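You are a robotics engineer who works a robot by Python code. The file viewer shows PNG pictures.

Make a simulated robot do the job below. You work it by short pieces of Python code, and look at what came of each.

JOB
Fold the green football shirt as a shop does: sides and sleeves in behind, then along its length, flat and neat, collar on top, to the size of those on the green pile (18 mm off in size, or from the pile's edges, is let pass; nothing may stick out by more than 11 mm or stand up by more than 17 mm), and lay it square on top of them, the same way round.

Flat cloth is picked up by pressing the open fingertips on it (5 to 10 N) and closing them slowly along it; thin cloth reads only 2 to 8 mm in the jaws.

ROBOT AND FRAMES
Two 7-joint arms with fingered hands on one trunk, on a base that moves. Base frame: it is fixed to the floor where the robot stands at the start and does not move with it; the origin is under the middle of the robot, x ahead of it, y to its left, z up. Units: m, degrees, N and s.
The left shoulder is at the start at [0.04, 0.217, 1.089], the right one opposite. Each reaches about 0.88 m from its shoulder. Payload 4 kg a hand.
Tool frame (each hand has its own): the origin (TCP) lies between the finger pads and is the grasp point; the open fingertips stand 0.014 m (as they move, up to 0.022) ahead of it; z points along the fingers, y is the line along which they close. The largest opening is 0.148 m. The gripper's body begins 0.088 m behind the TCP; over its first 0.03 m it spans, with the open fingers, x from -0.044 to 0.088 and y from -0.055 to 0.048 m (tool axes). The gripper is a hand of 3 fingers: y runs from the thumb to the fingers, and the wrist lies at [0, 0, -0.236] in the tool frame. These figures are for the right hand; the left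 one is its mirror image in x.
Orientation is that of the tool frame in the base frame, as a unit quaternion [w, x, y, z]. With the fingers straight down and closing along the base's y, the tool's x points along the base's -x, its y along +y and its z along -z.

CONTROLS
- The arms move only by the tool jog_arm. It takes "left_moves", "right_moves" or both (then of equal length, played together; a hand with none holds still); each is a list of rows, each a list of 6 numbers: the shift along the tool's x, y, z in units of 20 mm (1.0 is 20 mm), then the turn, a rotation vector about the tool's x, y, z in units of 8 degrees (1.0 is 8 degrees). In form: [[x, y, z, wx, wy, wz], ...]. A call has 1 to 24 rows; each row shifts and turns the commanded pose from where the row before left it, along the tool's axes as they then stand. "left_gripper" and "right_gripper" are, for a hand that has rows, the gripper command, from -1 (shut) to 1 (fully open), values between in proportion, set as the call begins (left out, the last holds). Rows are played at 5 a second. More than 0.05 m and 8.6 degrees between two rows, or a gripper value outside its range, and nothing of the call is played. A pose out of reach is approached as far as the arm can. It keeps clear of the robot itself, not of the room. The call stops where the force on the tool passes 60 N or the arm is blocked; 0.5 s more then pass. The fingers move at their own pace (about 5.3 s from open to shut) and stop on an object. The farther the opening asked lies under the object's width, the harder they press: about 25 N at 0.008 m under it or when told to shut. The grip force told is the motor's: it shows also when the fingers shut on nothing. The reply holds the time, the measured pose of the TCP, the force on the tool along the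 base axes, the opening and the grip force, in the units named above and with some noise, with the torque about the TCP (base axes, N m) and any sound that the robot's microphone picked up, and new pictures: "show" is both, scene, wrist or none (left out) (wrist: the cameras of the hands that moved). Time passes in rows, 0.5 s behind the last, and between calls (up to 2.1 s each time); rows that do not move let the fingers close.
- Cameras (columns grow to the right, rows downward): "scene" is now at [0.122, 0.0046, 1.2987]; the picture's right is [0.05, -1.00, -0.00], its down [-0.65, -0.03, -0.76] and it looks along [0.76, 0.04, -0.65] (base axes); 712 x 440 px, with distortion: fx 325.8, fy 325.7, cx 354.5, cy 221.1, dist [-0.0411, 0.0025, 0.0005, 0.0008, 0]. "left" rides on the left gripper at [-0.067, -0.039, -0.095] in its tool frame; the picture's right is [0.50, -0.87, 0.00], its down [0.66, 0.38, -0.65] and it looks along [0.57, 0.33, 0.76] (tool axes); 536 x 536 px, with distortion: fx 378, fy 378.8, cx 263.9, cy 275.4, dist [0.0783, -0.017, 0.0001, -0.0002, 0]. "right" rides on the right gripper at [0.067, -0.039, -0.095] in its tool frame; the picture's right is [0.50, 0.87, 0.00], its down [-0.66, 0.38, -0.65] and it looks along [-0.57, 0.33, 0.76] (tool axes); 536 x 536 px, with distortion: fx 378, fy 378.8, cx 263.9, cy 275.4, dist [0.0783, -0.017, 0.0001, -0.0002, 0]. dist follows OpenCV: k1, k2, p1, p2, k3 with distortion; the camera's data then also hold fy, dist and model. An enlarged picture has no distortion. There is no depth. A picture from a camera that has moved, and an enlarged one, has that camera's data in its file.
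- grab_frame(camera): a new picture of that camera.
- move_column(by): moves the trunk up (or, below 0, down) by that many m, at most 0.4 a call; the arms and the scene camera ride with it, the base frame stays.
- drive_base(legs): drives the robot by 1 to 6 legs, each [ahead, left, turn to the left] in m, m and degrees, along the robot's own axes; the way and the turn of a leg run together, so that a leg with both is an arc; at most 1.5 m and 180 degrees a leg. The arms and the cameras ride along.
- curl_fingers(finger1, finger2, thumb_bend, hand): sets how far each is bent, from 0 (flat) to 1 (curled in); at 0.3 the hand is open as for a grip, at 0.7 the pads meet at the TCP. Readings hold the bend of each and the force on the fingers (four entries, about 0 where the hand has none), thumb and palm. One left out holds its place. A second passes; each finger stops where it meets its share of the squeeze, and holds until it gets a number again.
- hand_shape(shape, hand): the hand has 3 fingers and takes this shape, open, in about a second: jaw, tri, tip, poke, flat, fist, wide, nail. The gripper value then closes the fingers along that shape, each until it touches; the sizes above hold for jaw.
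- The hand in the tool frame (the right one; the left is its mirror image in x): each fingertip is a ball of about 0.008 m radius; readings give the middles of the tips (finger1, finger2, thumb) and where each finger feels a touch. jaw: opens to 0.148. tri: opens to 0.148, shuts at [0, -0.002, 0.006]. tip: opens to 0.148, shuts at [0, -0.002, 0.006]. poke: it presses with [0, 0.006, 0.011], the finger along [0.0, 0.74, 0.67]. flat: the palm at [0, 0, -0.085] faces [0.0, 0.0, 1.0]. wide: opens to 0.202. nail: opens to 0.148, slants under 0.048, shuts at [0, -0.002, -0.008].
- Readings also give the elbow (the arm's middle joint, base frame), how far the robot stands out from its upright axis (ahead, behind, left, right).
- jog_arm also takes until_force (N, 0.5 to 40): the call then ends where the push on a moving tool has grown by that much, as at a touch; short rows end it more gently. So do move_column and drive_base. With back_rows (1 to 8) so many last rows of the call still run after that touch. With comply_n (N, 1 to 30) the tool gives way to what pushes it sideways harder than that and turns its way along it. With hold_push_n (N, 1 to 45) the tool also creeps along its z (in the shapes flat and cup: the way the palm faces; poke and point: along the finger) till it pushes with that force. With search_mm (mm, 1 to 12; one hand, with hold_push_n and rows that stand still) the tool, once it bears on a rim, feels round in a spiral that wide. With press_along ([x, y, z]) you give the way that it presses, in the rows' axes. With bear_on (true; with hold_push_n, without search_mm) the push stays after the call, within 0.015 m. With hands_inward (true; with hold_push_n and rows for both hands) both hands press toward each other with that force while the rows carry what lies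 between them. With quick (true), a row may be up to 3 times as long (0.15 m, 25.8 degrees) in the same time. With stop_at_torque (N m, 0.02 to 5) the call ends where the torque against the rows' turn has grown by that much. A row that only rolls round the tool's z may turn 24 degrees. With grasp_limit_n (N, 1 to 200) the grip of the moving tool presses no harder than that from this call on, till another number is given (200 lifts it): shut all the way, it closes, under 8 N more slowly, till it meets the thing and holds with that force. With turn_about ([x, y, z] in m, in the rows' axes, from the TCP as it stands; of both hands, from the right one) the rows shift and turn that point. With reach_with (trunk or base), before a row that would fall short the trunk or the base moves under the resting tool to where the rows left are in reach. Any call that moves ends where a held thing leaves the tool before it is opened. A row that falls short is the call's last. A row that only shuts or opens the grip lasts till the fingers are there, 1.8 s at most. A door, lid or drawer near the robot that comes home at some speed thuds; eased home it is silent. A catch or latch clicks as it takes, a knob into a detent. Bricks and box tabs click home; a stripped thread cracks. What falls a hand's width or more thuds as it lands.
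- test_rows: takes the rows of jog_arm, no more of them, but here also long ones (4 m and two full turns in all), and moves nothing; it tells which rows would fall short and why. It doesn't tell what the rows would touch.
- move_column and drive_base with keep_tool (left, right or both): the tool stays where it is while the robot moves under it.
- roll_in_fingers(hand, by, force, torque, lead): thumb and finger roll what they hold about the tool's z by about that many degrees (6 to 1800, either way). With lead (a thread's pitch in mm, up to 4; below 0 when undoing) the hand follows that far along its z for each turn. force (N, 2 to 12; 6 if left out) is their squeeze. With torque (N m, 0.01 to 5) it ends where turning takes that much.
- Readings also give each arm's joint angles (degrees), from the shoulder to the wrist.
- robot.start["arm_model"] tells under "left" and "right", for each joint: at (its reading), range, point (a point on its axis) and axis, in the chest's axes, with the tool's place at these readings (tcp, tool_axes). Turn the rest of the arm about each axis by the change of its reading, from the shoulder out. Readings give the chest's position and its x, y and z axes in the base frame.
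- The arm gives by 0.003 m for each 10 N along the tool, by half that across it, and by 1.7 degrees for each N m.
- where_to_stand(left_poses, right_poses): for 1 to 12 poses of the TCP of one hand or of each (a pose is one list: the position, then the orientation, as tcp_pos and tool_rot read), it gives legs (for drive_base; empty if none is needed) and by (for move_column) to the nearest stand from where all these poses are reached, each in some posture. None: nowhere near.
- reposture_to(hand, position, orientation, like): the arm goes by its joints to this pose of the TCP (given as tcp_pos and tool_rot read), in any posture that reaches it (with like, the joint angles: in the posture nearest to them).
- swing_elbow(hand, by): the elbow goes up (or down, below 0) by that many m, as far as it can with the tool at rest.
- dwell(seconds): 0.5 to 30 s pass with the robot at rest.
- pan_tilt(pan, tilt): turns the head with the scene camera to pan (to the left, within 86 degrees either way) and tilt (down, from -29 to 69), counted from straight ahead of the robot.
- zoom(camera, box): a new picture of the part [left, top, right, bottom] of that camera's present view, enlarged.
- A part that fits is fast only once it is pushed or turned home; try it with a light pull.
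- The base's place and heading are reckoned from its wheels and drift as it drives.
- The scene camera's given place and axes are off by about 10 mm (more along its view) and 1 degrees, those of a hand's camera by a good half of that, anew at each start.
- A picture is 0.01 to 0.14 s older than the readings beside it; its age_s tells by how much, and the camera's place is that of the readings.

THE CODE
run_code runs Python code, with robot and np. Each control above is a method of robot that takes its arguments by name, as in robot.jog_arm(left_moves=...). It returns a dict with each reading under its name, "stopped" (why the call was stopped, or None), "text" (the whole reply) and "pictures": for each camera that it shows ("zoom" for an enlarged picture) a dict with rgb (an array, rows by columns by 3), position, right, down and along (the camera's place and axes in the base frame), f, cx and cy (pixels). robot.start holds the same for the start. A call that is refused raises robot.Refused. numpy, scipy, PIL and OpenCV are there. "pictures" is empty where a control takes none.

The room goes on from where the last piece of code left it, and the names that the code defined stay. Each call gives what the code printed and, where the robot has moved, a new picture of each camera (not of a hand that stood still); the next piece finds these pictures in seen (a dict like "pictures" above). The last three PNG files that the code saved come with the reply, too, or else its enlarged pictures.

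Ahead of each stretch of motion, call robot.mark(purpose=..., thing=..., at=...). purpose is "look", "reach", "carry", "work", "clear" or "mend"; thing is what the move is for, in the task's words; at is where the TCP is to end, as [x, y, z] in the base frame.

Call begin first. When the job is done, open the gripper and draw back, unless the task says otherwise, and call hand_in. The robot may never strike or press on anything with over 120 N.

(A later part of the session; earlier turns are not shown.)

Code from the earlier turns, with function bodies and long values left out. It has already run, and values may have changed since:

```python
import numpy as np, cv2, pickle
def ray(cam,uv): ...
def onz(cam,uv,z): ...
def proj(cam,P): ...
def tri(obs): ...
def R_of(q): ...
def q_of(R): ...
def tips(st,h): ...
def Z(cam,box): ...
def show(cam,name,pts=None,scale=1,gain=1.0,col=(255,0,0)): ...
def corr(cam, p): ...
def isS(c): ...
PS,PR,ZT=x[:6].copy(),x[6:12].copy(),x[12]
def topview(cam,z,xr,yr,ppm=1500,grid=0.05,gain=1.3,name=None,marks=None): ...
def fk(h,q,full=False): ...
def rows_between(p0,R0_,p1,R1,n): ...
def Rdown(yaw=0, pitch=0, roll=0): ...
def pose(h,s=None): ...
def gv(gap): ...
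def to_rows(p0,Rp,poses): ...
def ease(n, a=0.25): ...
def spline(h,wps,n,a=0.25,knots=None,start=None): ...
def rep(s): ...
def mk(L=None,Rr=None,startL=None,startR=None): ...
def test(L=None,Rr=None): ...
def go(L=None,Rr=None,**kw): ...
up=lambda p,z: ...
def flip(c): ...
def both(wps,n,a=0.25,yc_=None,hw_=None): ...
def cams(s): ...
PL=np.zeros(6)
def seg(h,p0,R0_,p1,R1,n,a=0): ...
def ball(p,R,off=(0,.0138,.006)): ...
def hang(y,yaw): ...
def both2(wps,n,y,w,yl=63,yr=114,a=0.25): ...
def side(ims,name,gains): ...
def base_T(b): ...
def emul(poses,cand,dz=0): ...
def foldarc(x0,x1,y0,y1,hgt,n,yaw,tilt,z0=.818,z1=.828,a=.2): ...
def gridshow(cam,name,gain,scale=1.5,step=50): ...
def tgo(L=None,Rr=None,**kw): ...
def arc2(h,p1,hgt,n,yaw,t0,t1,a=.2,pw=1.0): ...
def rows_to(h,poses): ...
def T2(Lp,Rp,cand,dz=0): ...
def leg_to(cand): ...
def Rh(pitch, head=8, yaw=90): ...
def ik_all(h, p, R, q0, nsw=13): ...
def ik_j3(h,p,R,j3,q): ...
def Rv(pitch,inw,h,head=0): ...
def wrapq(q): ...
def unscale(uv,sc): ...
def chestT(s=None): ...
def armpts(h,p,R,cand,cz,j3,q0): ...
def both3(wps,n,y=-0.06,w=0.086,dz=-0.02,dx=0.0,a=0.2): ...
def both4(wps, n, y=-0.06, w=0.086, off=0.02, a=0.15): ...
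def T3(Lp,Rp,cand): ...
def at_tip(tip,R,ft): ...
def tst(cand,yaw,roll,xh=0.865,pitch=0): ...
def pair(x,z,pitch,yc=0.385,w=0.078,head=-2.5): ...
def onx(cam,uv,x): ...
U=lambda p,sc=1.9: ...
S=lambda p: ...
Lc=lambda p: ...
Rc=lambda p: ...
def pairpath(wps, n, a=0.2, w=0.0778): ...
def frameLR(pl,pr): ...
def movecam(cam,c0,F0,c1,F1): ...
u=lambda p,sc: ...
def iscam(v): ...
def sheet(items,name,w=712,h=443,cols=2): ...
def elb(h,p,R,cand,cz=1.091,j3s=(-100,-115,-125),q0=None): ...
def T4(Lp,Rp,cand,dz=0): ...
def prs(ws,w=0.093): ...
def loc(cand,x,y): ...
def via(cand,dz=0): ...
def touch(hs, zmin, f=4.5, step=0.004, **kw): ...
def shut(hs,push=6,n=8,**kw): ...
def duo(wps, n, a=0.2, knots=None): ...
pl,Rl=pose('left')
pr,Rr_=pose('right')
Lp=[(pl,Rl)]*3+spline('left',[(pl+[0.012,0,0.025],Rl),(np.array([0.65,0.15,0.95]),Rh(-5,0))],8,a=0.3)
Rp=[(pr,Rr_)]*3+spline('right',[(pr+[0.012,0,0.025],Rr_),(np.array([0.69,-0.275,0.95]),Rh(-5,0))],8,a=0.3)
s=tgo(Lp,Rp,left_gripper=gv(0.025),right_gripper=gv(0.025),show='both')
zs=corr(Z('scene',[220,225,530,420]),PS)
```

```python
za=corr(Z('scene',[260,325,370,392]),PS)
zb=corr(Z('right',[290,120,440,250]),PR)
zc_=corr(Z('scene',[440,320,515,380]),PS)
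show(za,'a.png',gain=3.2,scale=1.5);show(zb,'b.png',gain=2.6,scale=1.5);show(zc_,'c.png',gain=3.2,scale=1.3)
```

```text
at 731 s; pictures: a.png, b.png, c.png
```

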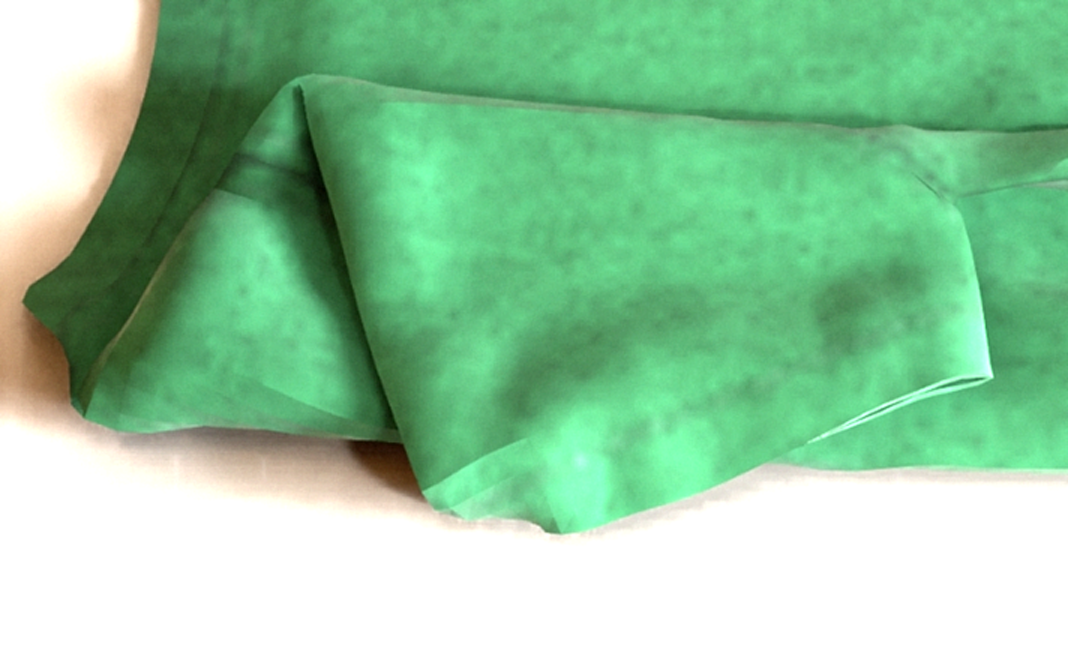

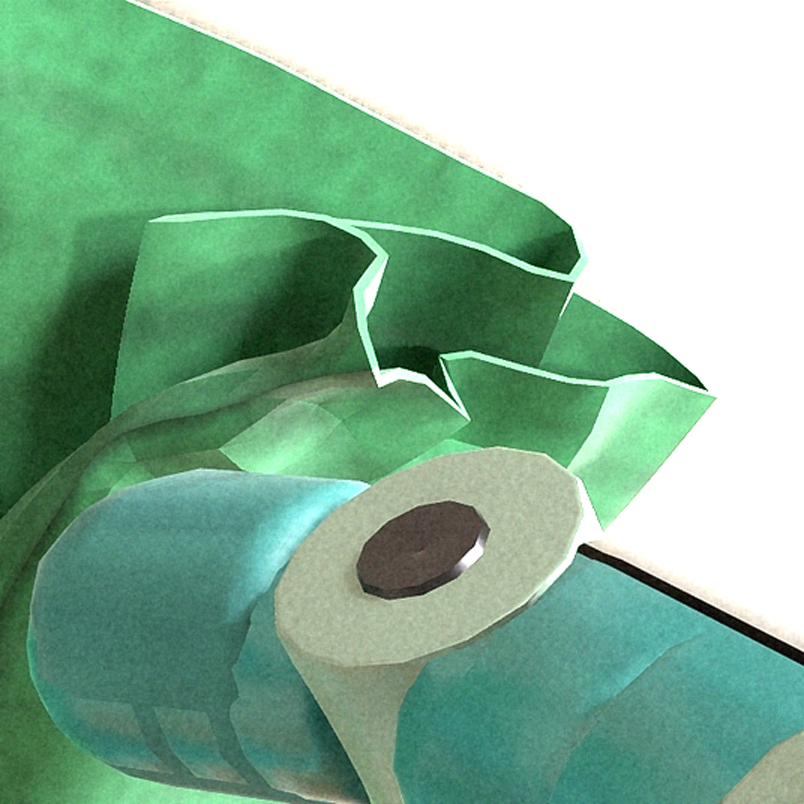

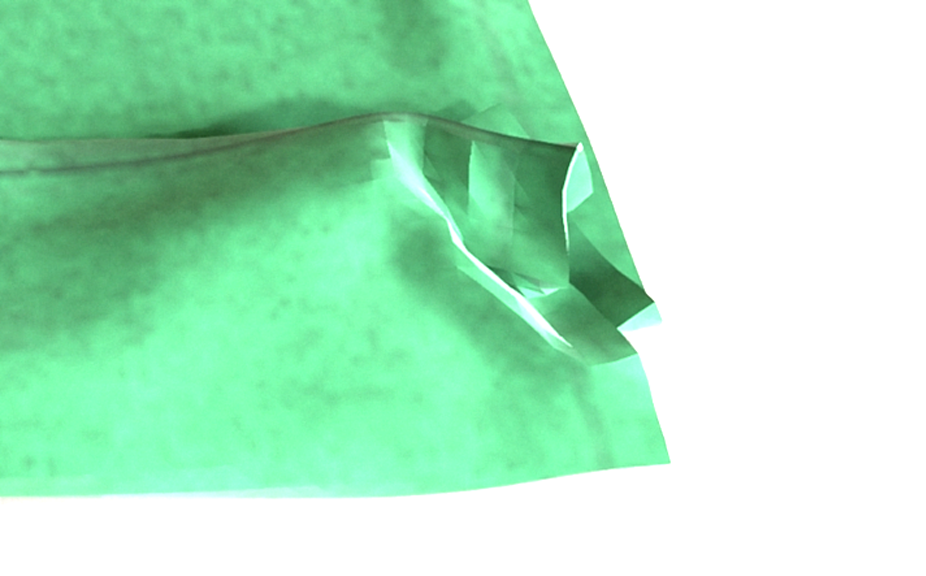

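```python
print(onz(za,u((563,532),1.5),0.804),onz(za,u((430,497),1.5),0.81),onz(za,u((395,440),1.5),0.806),onz(za,u((800,468),1.5),0.806))
robot.mark(purpose='reach',thing='near sleeve of the green shirt',at=[0.528,0.085,0.817])
Lp=spline('left',[(np.array([0.555,0.10,0.89]),Rh(10,0)),(np.array([0.528,0.084,0.84]),Rh(14,0))],9)
s=tgo(Lp,None,left_gripper=gv(0.02),show='wrist')
cl=corr(s['pictures']['left'],PL)
tl=tips(s,'left');print(tl)
show(cl,'c.png',gain=5,scale=1.6,pts=[up(t,0.806) for t in tl])
```

```text
[[0.5356 0.0767 0.804 ]] [[0.5396 0.1037 0.81  ]] [[0.5526 0.1131 0.806 ]] [[0.5482 0.029  0.806 ]]
t 733.1 stopped None base [0.1701, -0.0003, -0.1] chest z 1.2559
left [0.5274, 0.0842, 0.8403] z [ 0.24 -0.   -0.97] y [-0.97  0.   -0.24] F [0.2, -1.7, 0.4] gap 0.0197 gf 0.0 ff [0.0, 0.0, 0.0, 0.1, 0.0, 0.0] q [83.3, 19.7, -125.3, 128.4, -159.0, 86.9, 96.8] elb [0.557, 0.317, 1.198]
right [0.6907, -0.2748, 0.95] z [-0.09 -0.   -1.  ] y [-1.    0.    0.09] F [-0.5, 0.0, -0.1] gap 0.0238 gf 0.1 ff [0.0, 0.0, 0.0, 0.1, 0.0, 0.0] q [99.7, 40.2, -119.6, 88.4, -102.0, 84.2, 18.8] elb [0.502, -0.432, 1.292]
[[0.5196 0.0987 0.832 ]
 [0.5197 0.0684 0.8331]
 [0.5459 0.0839 0.8388]]
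at 733 s; pictures: scene, left, c.png
```

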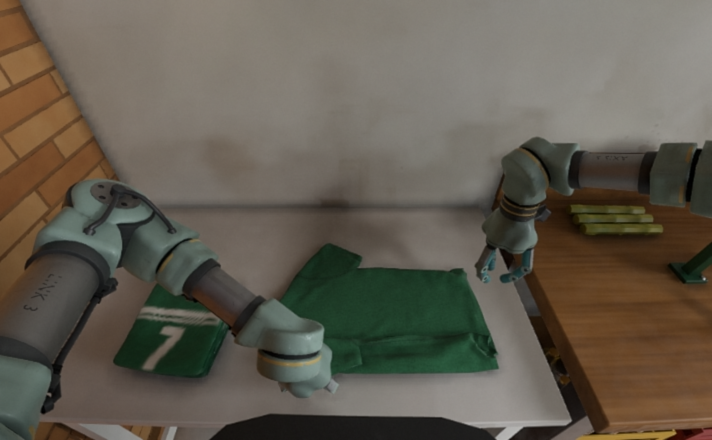

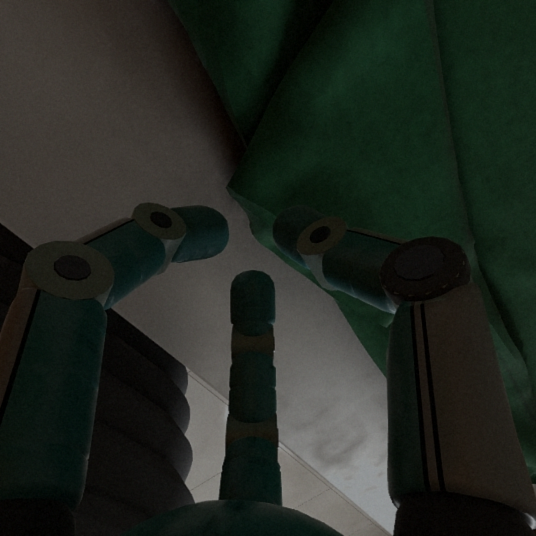

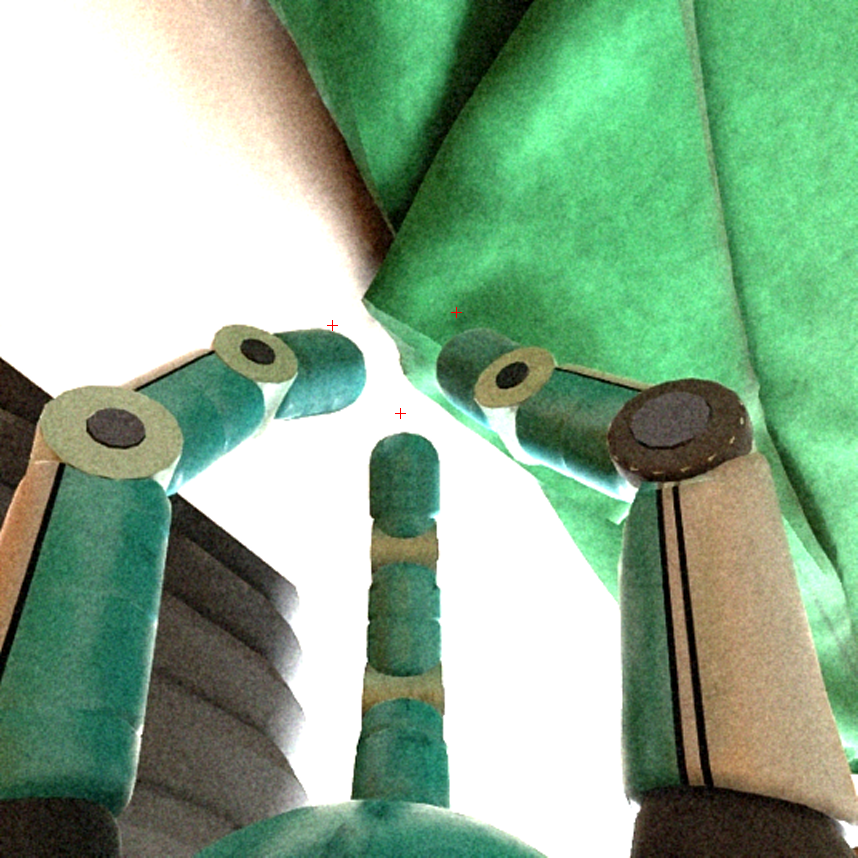

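```python
print(onz(cl,u((365,298),1.6),0.81),onz(cl,u((392,230),1.6),0.806),onz(cl,u((402,372),1.6),0.804),onz(cl,u((540,483),1.6),0.806))
s=tgo(spline('left',[(np.array([0.526,0.082,0.826]),Rh(11,0))],2,a=0),None)
s=touch(['left'],0.808)
s=shut(['left'],push=5,n=6)
robot.mark(purpose='work',thing='lay the near sleeve of the green shirt in behind',at=[0.71,0.082,0.83])
pl,Rl=pose('left')
s=tgo(spline('left',[(pl+[0.004,0,0.02],Rl),(np.array([0.548,0.082,0.86]),Rh(6,0))],4),None,show='both')
C=cams(s['pictures'])
show(C['left'],'c.png',gain=5,scale=1.6)
show(corr(Z('scene',[240,280,420,400]),PS),'a.png',gain=3,scale=1.3)
```

```text
[[0.53   0.1013 0.81  ]] [[0.5431 0.109  0.806 ]] [[0.5263 0.0772 0.804 ]] [[0.5408 0.0203 0.806 ]]
t 733.9 stopped None base [0.1701, -0.0003, -0.1] chest z 1.2558
left [0.5268, 0.0818, 0.8261] z [ 0.2   0.   -0.98] y [-0.98  0.   -0.2 ] F [0.2, -1.5, 0.9] gap 0.0197 gf 0.0 ff [0.0, 0.0, 0.1, 0.0, 0.1, 0.1] q [81.5, 19.8, -124.6, 125.3, -156.0, 84.2, 94.5] elb [0.555, 0.317, 1.188]
right [0.6907, -0.2747, 0.9499] z [-0.09 -0.   -1.  ] y [-1.    0.    0.09] F [-0.8, -0.1, -0.1] gap 0.0238 gf 0.0 ff [0.0, 0.1, 0.0, 0.0, 0.0, 0.0] q [99.7, 40.2, -119.6, 88.4, -102.0, 84.2, 18.8] elb [0.502, -0.432, 1.292]
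t 735.4 stopped stopped in row 5 (left hand): the force on the tool changed by as much as was asked; the commanded pose now lies on the row's line, as far along as the tool got base [0.1701, -0.0003, -0.1] chest z 1.2558
left [0.5257, 0.0814, 0.8165] z [ 0.2  -0.   -0.98] y [-0.98  0.   -0.2 ] F [0.0, -1.8, 2.3] gap 0.02 gf 0.0 ff [0.5, 1.0, 0.0, 0.0, 0.0, 0.1] q [80.1, 19.8, -124.9, 124.2, -156.9, 83.8, 94.4] elb [0.553, 0.317, 1.179]
right [0.691, -0.2747, 0.9496] z [-0.09 -0.   -1.  ] y [-1.    0.    0.09] F [-0.6, 0.3, 0.2] gap 0.0238 gf 0.1 ff [0.0, 0.0, 0.0, 0.1, 0.1, 0.1] q [99.7, 40.1, -119.6, 88.3, -101.9, 84.2, 18.7] elb [0.502, -0.432, 1.292]
t 738.3 stopped None base [0.1701, -0.0003, -0.1] chest z 1.2558
left [0.5265, 0.0818, 0.8162] z [ 0.2   0.   -0.98] y [-0.98  0.   -0.2 ] F [0.2, -1.9, 4.8] gap 0.0 gf 25.4 ff [0.0, 0.0, 0.1, 0.1, 0.1, 0.0] q [80.0, 19.8, -124.8, 124.0, -157.0, 83.8, 94.2] elb [0.553, 0.318, 1.179]
right [0.6907, -0.2749, 0.9499] z [-0.09 -0.   -1.  ] y [-1.    0.    0.09] F [-0.7, 0.2, 0.0] gap 0.0238 gf 0.1 ff [0.0, 0.1, 0.0, 0.1, 0.0, 0.0] q [99.7, 40.2, -119.6, 88.3, -101.9, 84.2, 18.7] elb [0.502, -0.432, 1.292]
t 739.8 stopped None base [0.1701, -0.0003, -0.1] chest z 1.2558
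left [0.5482, 0.0822, 0.8583] z [ 0.1  -0.   -0.99] y [-0.99  0.   -0.1 ] F [0.1, -1.7, 0.1] gap 0.0 gf 3.4 ff [0.0, 0.0, 0.1, 0.1, 0.0, 0.1] q [85.6, 22.7, -119.1, 121.6, -140.3, 80.5, 83.8] elb [0.554, 0.333, 1.216]
right [0.6907, -0.2747, 0.95] z [-0.09 -0.   -1.  ] y [-1.    0.    0.09] F [-0.7, 0.0, 0.1] gap 0.0238 gf 0.1 ff [0.1, 0.0, 0.0, 0.1, 0.1, 0.0] q [99.7, 40.2, -119.6, 88.4, -102.0, 84.2, 18.8] elb [0.502, -0.432, 1.292]
at 740 s; pictures: scene, left, c.png, a.png
```

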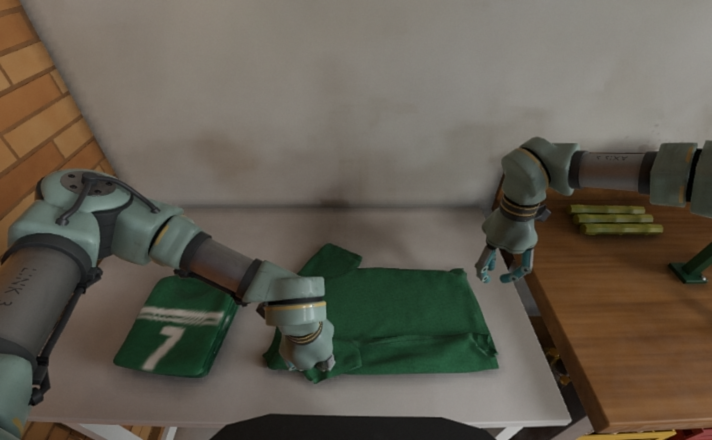

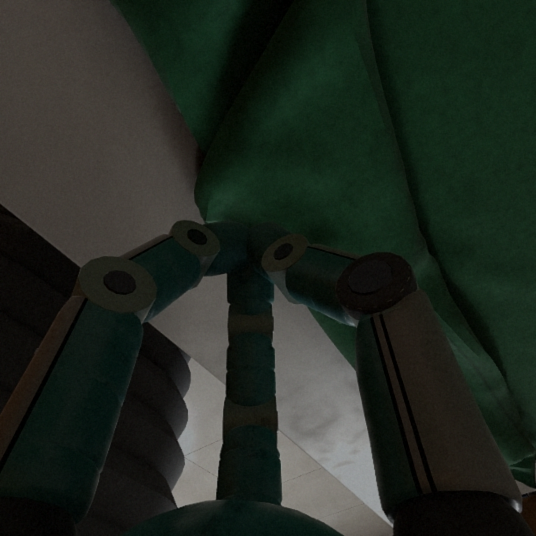

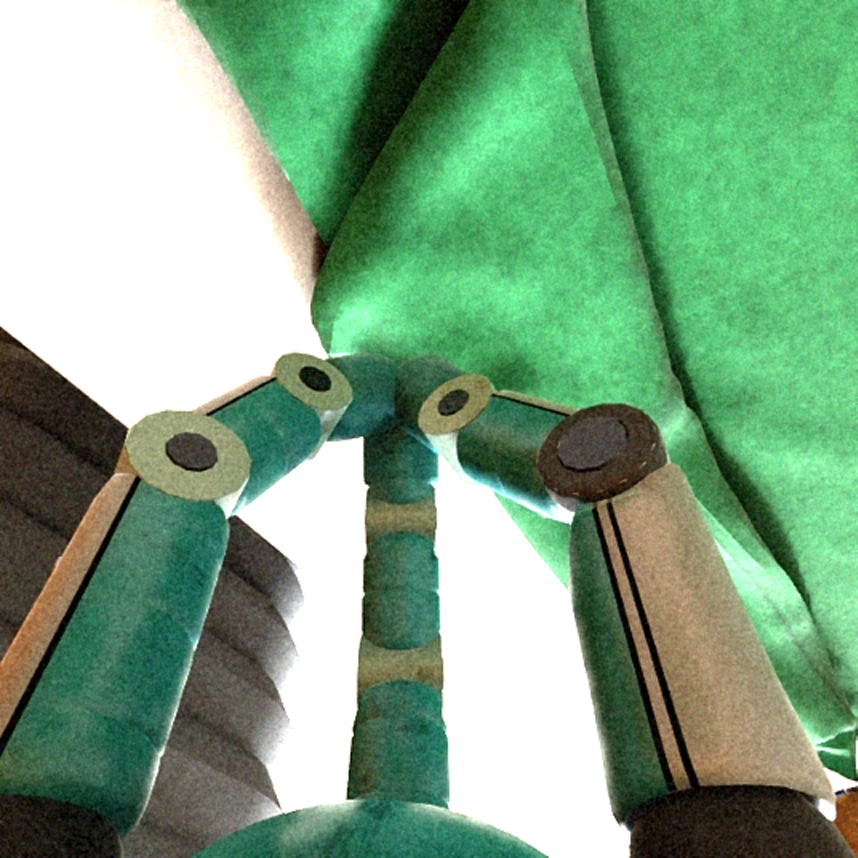

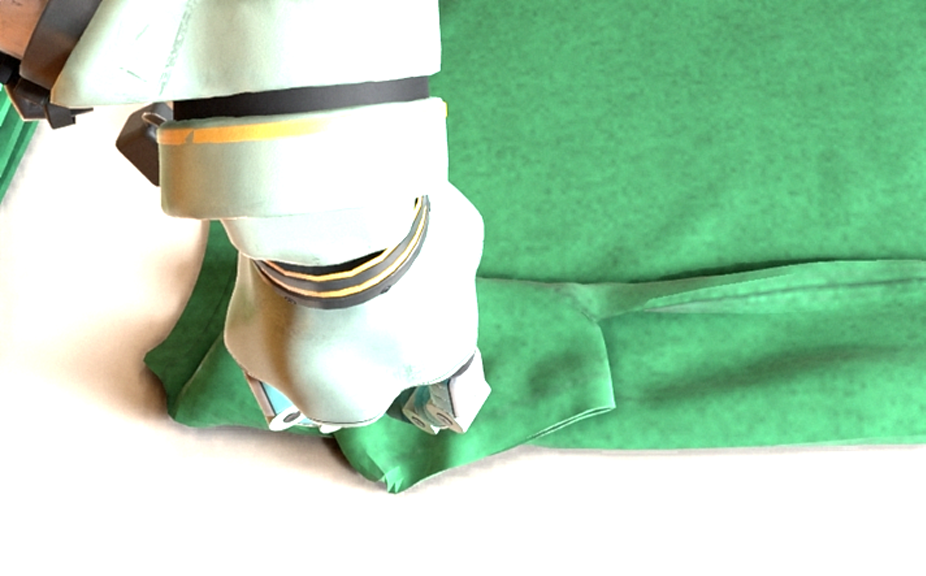

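```python
zs=corr(Z('scene',[280,345,360,395]),PS)
show(zs,'a.png',gain=3.2,scale=1.3)
topview(zs,0.807,(0.49,0.60),(0.0,0.16),ppm=6000,grid=0.02,gain=3.2,name='b.png')
topview(C['left'],0.807,(0.49,0.60),(0.0,0.16),ppm=6000,grid=0.02,gain=5,name='c.png')
```

```text
at 740 s; pictures: a.png, b.png, c.png
```

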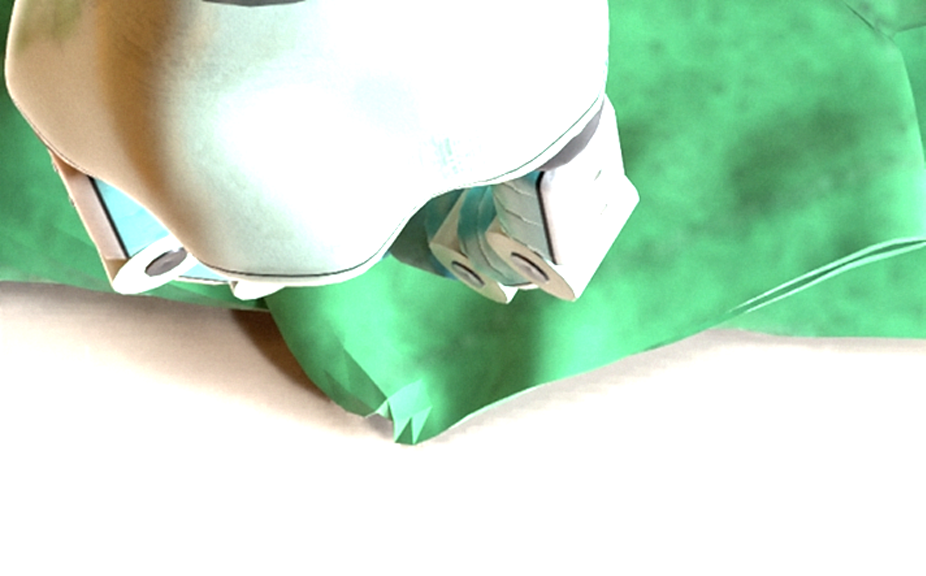

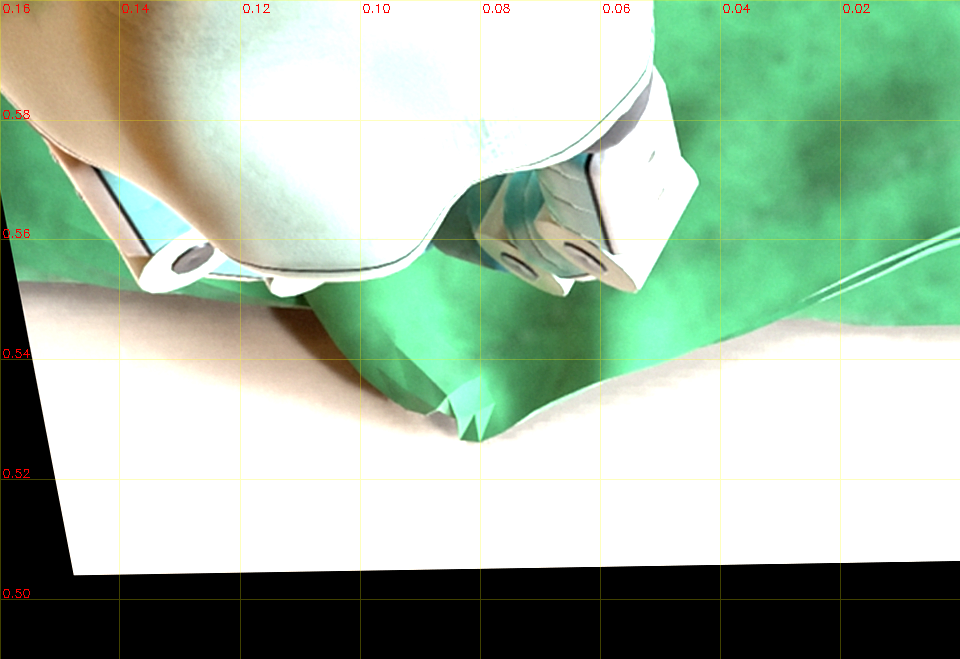

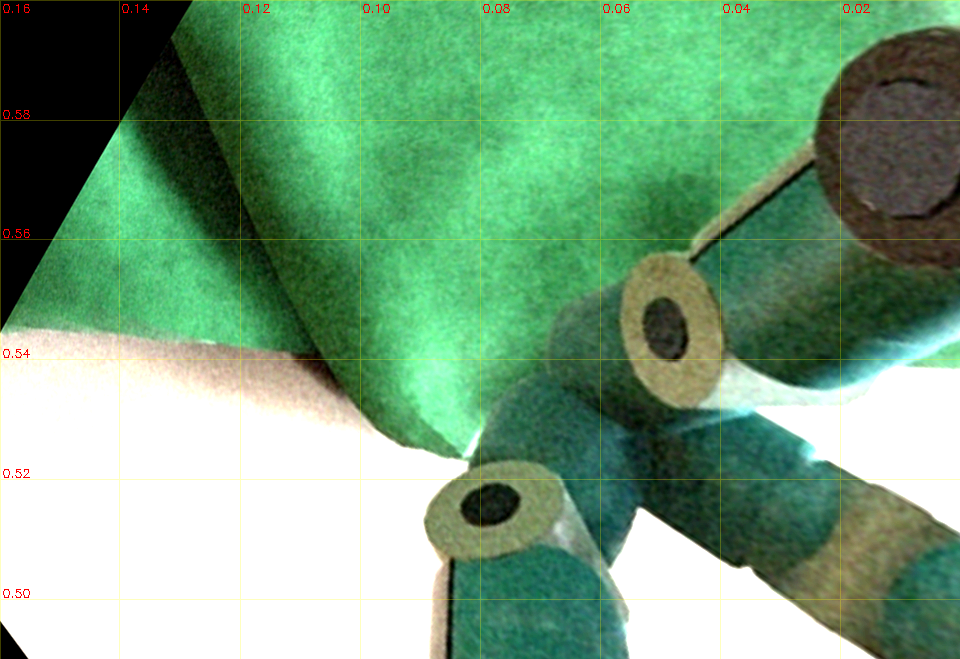

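```python
robot.mark(purpose='mend',thing='near sleeve of the green shirt, after the pinch slipped',at=[0.517,0.082,0.817])
s=tgo(spline('left',[(np.array([0.525,0.082,0.85]),Rh(5,0)),(np.array([0.5165,0.082,0.828]),Rh(4,0))],6),None,left_gripper=gv(0.026))
s=touch(['left'],0.808,f=5)
print(tips(s,'left'))
s=shut(['left'],push=7,n=7)
robot.mark(purpose='work',thing='lay the near sleeve of the green shirt in behind',at=[0.70,0.082,0.83])
pl,Rl=pose('left')
s=tgo(spline('left',[(pl+[0.006,0,0.018],Rl),(np.array([0.545,0.082,0.86]),Rh(2,0))],4),None,show='both')
C=cams(s['pictures'])
show(C['left'],'c.png',gain=5,scale=1.6)
show(corr(Z('scene',[240,280,420,400]),PS),'a.png',gain=3,scale=1.3)
```

```text
t 741.5 stopped None base [0.1701, -0.0003, -0.1] chest z 1.2559
left [0.5172, 0.082, 0.828] z [ 0.07  0.   -1.  ] y [-1.    0.   -0.07] F [0.6, -1.0, 0.8] gap 0.0275 gf 0.0 ff [0.1, 0.0, 0.1, 0.1, 0.0, 0.0] q [81.4, 21.4, -121.6, 122.6, -144.8, 80.4, 88.2] elb [0.552, 0.326, 1.189]
right [0.6907, -0.2747, 0.95] z [-0.09 -0.   -1.  ] y [-1.    0.    0.09] F [-0.4, 0.2, 0.1] gap 0.0238 gf 0.1 ff [0.1, 0.0, 0.0, 0.1, 0.0, 0.0] q [99.7, 40.2, -119.6, 88.4, -102.0, 84.2, 18.8] elb [0.502, -0.432, 1.292]
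t 743.1 stopped stopped in row 5 (left hand): the force on the tool changed by as much as was asked; the commanded pose now lies on the row's line, as far along as the tool got base [0.1701, -0.0003, -0.1] chest z 1.2558
left [0.5171, 0.0816, 0.8157] z [ 0.07 -0.   -1.  ] y [-1.    0.   -0.07] F [-0.3, -1.5, 3.8] gap 0.0251 gf 0.0 ff [1.2, 0.0, 0.1, 0.0, 0.1, 0.0] q [79.8, 21.3, -121.9, 121.2, -146.0, 79.8, 87.9] elb [0.55, 0.326, 1.179]
right [0.691, -0.2747, 0.9496] z [-0.09 -0.   -1.  ] y [-1.    0.    0.09] F [-0.4, 0.4, 0.3] gap 0.0238 gf 0.1 ff [0.1, 0.0, 0.0, 0.0, 0.0, 0.1] q [99.7, 40.1, -119.6, 88.2, -101.9, 84.2, 18.7] elb [0.502, -0.432, 1.292]
[[0.5071 0.0996 0.8089]
 [0.507  0.063  0.8093]
 [0.5382 0.0815 0.812 ]]
t 746.1 stopped None base [0.1701, -0.0003, -0.1] chest z 1.2559
left [0.5173, 0.0816, 0.8157] z [ 0.08 -0.   -1.  ] y [-1.    0.   -0.08] F [1.4, -1.3, 7.0] gap 0.0 gf 25.1 ff [0.0, 0.1, 0.0, 0.1, 0.1, 0.0] q [79.7, 21.3, -121.8, 121.1, -146.1, 79.9, 87.9] elb [0.55, 0.326, 1.179]
right [0.6906, -0.2748, 0.95] z [-0.09 -0.   -1.  ] y [-1.    0.    0.09] F [-0.7, 0.8, 0.3] gap 0.0238 gf 0.0 ff [0.0, 0.1, 0.0, 0.0, 0.0, 0.1] q [99.7, 40.2, -119.6, 88.3, -101.9, 84.2, 18.7] elb [0.502, -0.432, 1.292]
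t 747.6 stopped None base [0.1701, -0.0003, -0.1] chest z 1.2559
left [0.545, 0.082, 0.8575] z [ 0.03 -0.01 -1.  ] y [-1.    0.   -0.03] F [-0.2, -1.2, 0.2] gap 0.0 gf 4.7 ff [0.0, 0.0, 0.1, 0.1, 0.1, 0.1] q [85.1, 23.3, -117.5, 118.9, -133.8, 79.1, 79.0] elb [0.553, 0.337, 1.213]
right [0.6906, -0.2746, 0.9501] z [-0.09 -0.   -1.  ] y [-1.    0.    0.09] F [-0.5, 0.7, 0.2] gap 0.0238 gf 0.1 ff [0.0, 0.0, 0.0, 0.1, 0.0, 0.0] q [99.7, 40.2, -119.6, 88.4, -102.0, 84.2, 18.8] elb [0.502, -0.432, 1.292]
at 748 s; pictures: scene, left, c.png, a.png
```

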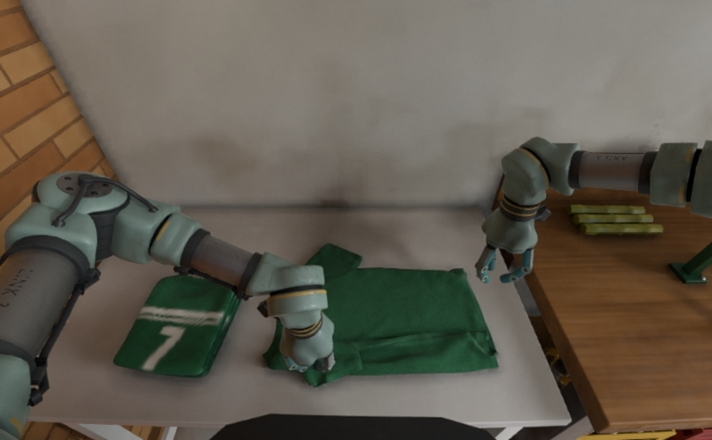

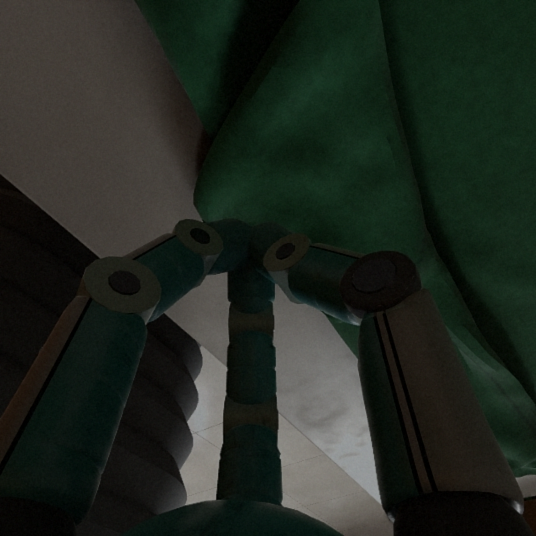

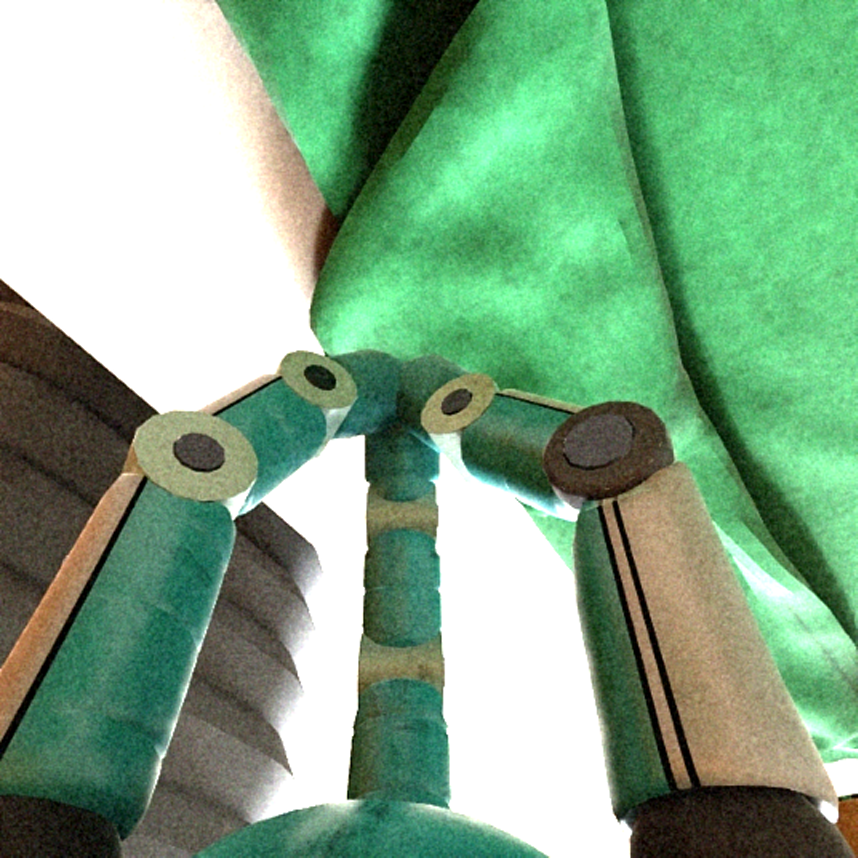

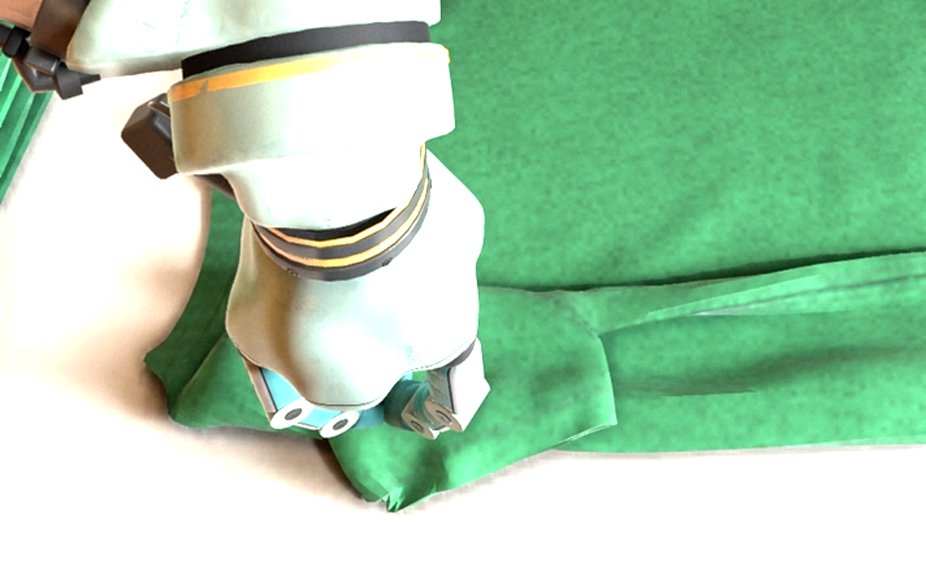

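```python
zs=corr(Z('scene',[280,345,370,400]),PS)
topview(zs,0.807,(0.49,0.60),(-0.02,0.14),ppm=6000,grid=0.02,gain=3.2,name='b.png')
topview(C['left'],0.807,(0.49,0.60),(-0.02,0.14),ppm=6000,grid=0.02,gain=5,name='c.png')
```

```text
at 748 s; pictures: b.png, c.png
```

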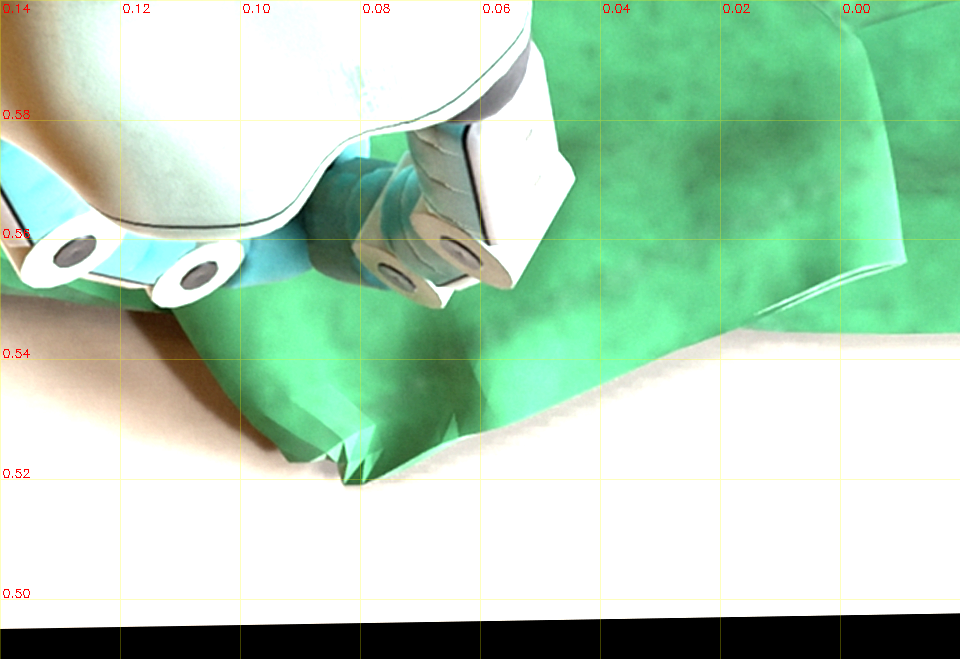

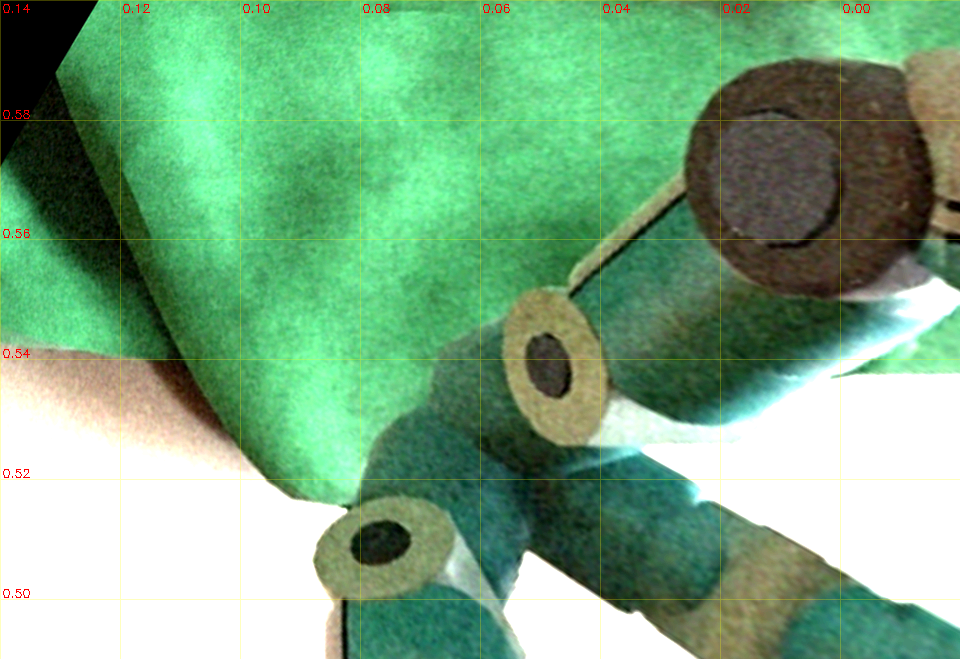

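```python
robot.mark(purpose='mend',thing='near sleeve of the green shirt, after the pinch slipped',at=[0.523,0.069,0.817])
Lp=spline('left',[(np.array([0.532,0.074,0.856]),Rh(4,28)),(np.array([0.523,0.069,0.83]),Rh(5,45))],9)
test(Lp,None)
s=tgo(Lp,None,left_gripper=gv(0.036))
s=touch(['left'],0.808,f=5)
print(tips(s,'left'))
s=shut(['left'],push=7,n=8)
robot.mark(purpose='work',thing='lay the near sleeve of the green shirt in behind',at=[0.70,0.072,0.83])
pl,Rl=pose('left')
s=tgo(spline('left',[(pl+[0.004,0,0.018],Rl),(np.array([0.542,0.07,0.86]),Rh(2,38))],4),None,show='both')
C=cams(s['pictures'])
show(C['left'],'c.png',gain=5,scale=1.6)
show(corr(Z('scene',[240,280,420,400]),PS),'a.png',gain=3,scale=1.3)
```

```text
every row is in reach
left fingertips at the last pose, as now bent (base frame): [[0.517, 0.071, 0.824], [0.524, 0.064, 0.824], [0.527, 0.074, 0.826]]
t 749.9 stopped None base [0.1701, -0.0003, -0.1] chest z 1.256
left [0.5231, 0.0694, 0.8302] z [ 0.06  0.07 -1.  ] y [-0.7  -0.71 -0.09] F [0.3, -0.8, 0.9] gap 0.0362 gf 0.2 ff [0.1, 0.0, 0.1, 0.1, 0.0, 0.0] q [75.3, 19.9, -112.2, 118.9, -147.3, 94.3, 123.2] elb [0.548, 0.315, 1.156]
right [0.6906, -0.2748, 0.95] z [-0.09 -0.   -1.  ] y [-1.    0.    0.09] F [-0.7, 0.6, 0.4] gap 0.0238 gf 0.1 ff [0.0, 0.1, 0.1, 0.0, 0.0, 0.0] q [99.7, 40.2, -119.6, 88.4, -102.0, 84.2, 18.8] elb [0.502, -0.432, 1.292]
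t 751.6 stopped stopped in row 6 (left hand): the force on the tool changed by as much as was asked; the commanded pose now lies on the row's line, as far along as the tool got base [0.1701, -0.0003, -0.1] chest z 1.2559
left [0.5226, 0.0689, 0.8163] z [ 0.06  0.07 -1.  ] y [-0.7  -0.71 -0.09] F [-0.1, -1.0, 2.5] gap 0.0362 gf 0.1 ff [0.8, 0.0, 0.0, 0.0, 0.0, 0.0] q [73.6, 19.8, -112.8, 117.3, -148.5, 93.4, 123.0] elb [0.545, 0.314, 1.146]
right [0.6909, -0.2747, 0.9497] z [-0.09 -0.   -1.  ] y [-1.    0.    0.09] F [-0.6, 0.8, 0.5] gap 0.0238 gf 0.1 ff [0.1, 0.0, 0.0, 0.0, 0.1, 0.0] q [99.7, 40.2, -119.6, 88.3, -101.9, 84.2, 18.8] elb [0.502, -0.432, 1.292]
[[0.4983 0.0747 0.8097]
 [0.5301 0.0442 0.809 ]
 [0.5407 0.0876 0.8129]]
t 755.4 stopped None base [0.1701, -0.0003, -0.1] chest z 1.256
left [0.5235, 0.069, 0.8157] z [ 0.07  0.07 -1.  ] y [-0.7  -0.71 -0.09] F [0.0, -0.8, 8.0] gap 0.0008 gf 24.3 ff [2.4, 3.5, 0.0, 0.0, 0.0, 0.0] q [73.5, 19.8, -112.7, 117.1, -148.7, 93.3, 122.9] elb [0.545, 0.314, 1.146]
right [0.6904, -0.2748, 0.9501] z [-0.09 -0.   -1.  ] y [-1.    0.    0.09] F [-0.6, 0.7, 0.2] gap 0.0238 gf 0.1 ff [0.0, 0.0, 0.0, 0.1, 0.1, 0.0] q [99.7, 40.2, -119.6, 88.3, -102.0, 84.2, 18.8] elb [0.502, -0.432, 1.292]
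t 756.8 stopped None base [0.1701, -0.0003, -0.1] chest z 1.256
left [0.5415, 0.0704, 0.8577] z [ 0.02  0.02 -1.  ] y [-0.79 -0.61 -0.03] F [0.4, -1.3, 0.1] gap 0.0008 gf 25.1 ff [0.0, 0.0, 0.1, 0.1, 0.0, 0.0] q [78.7, 22.9, -109.0, 117.8, -138.9, 90.8, 110.9] elb [0.548, 0.333, 1.179]
right [0.6908, -0.2747, 0.95] z [-0.09 -0.   -1.  ] y [-1.    0.    0.09] F [-0.2, 0.6, 0.5] gap 0.0238 gf 0.1 ff [0.1, 0.1, 0.1, 0.0, 0.1, 0.0] q [99.7, 40.2, -119.6, 88.4, -102.0, 84.2, 18.8] elb [0.502, -0.432, 1.292]
at 757 s; pictures: scene, left, c.png, a.png
```

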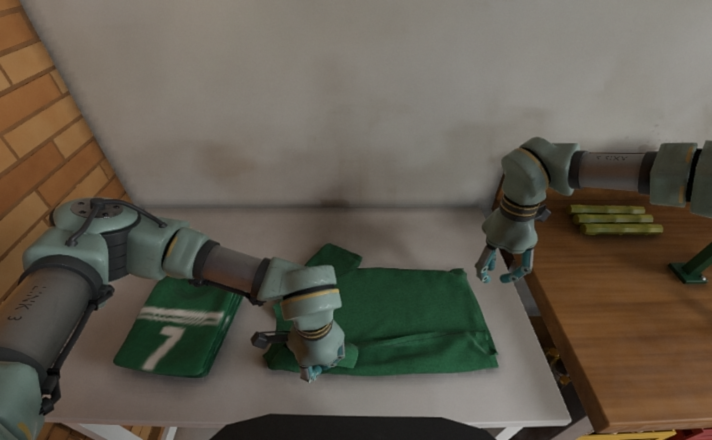

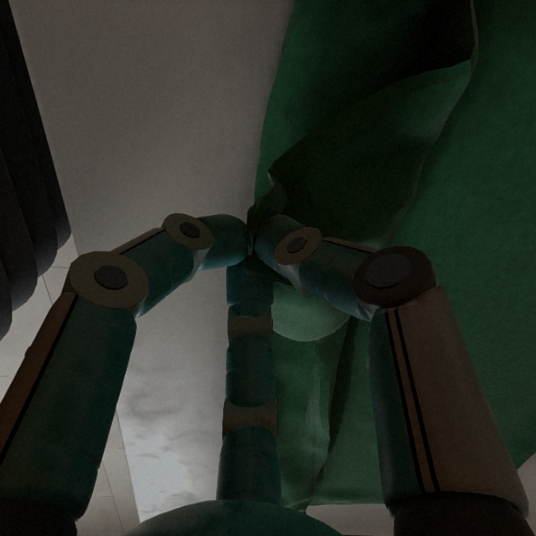

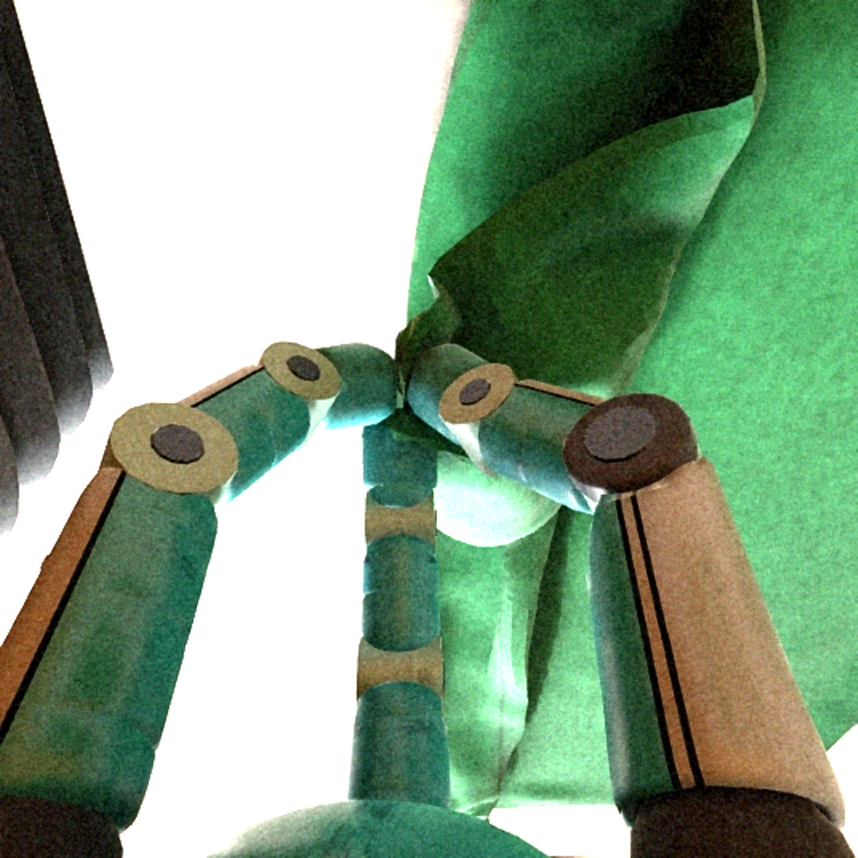

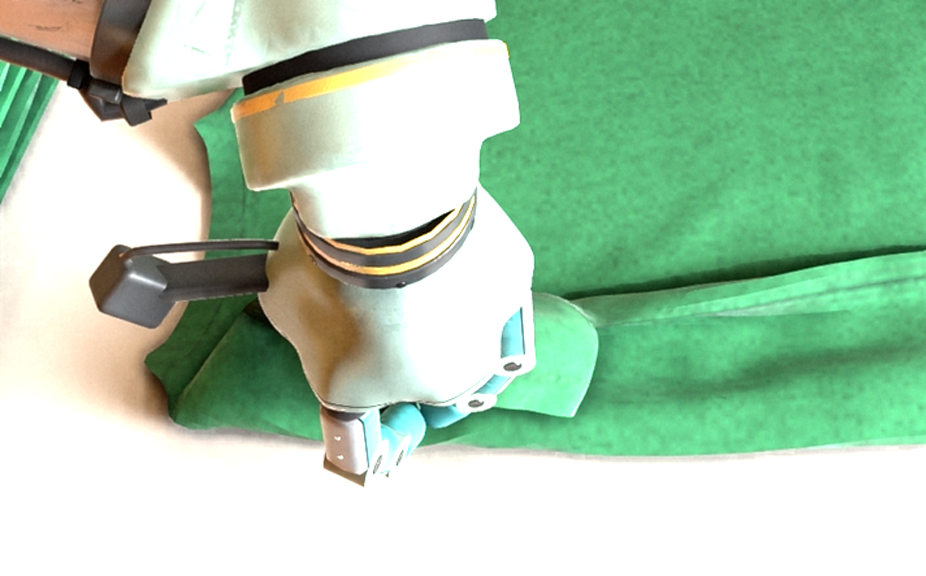

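```python
Lp=spline('left',[(np.array([0.578,0.069,0.89]),Rh(-2,22)),(np.array([0.625,0.067,0.895]),Rh(-8,0)),(np.array([0.668,0.065,0.868]),Rh(-14,-20)),(np.array([0.695,0.064,0.83]),Rh(-20,-32))],14)
s=tgo(Lp,None,show='both')
C=cams(s['pictures'])
zs=corr(Z('scene',[220,225,530,420]),PS)
show(zs,'a.png',gain=2.8,scale=1.6)
topview(zs,0.808,(0.45,0.95),(-0.35,0.25),ppm=1800,gain=2.8,name='b.png')
```

```text
t 760.8 stopped None base [0.1701, -0.0003, -0.1] chest z 1.256
left [0.6954, 0.064, 0.8301] z [-0.29  0.19 -0.94] y [-0.8   0.5   0.34] F [0.3, -0.1, 1.4] gap 0.0008 gf 24.9 ff [0.0, 0.0, 0.1, 0.0, 0.0, 0.0] q [80.2, -1.4, -120.1, 46.0, -100.8, 97.4, -16.5] elb [0.566, 0.182, 1.18]
right [0.6907, -0.2749, 0.9499] z [-0.09 -0.   -1.  ] y [-1.    0.    0.09] F [-0.2, 0.7, 0.6] gap 0.0238 gf 0.1 ff [0.1, 0.0, 0.0, 0.0, 0.0, 0.0] q [99.8, 40.2, -119.6, 88.6, -102.0, 84.2, 19.0] elb [0.502, -0.432, 1.292]
at 761 s; pictures: scene, left, a.png, b.png
```

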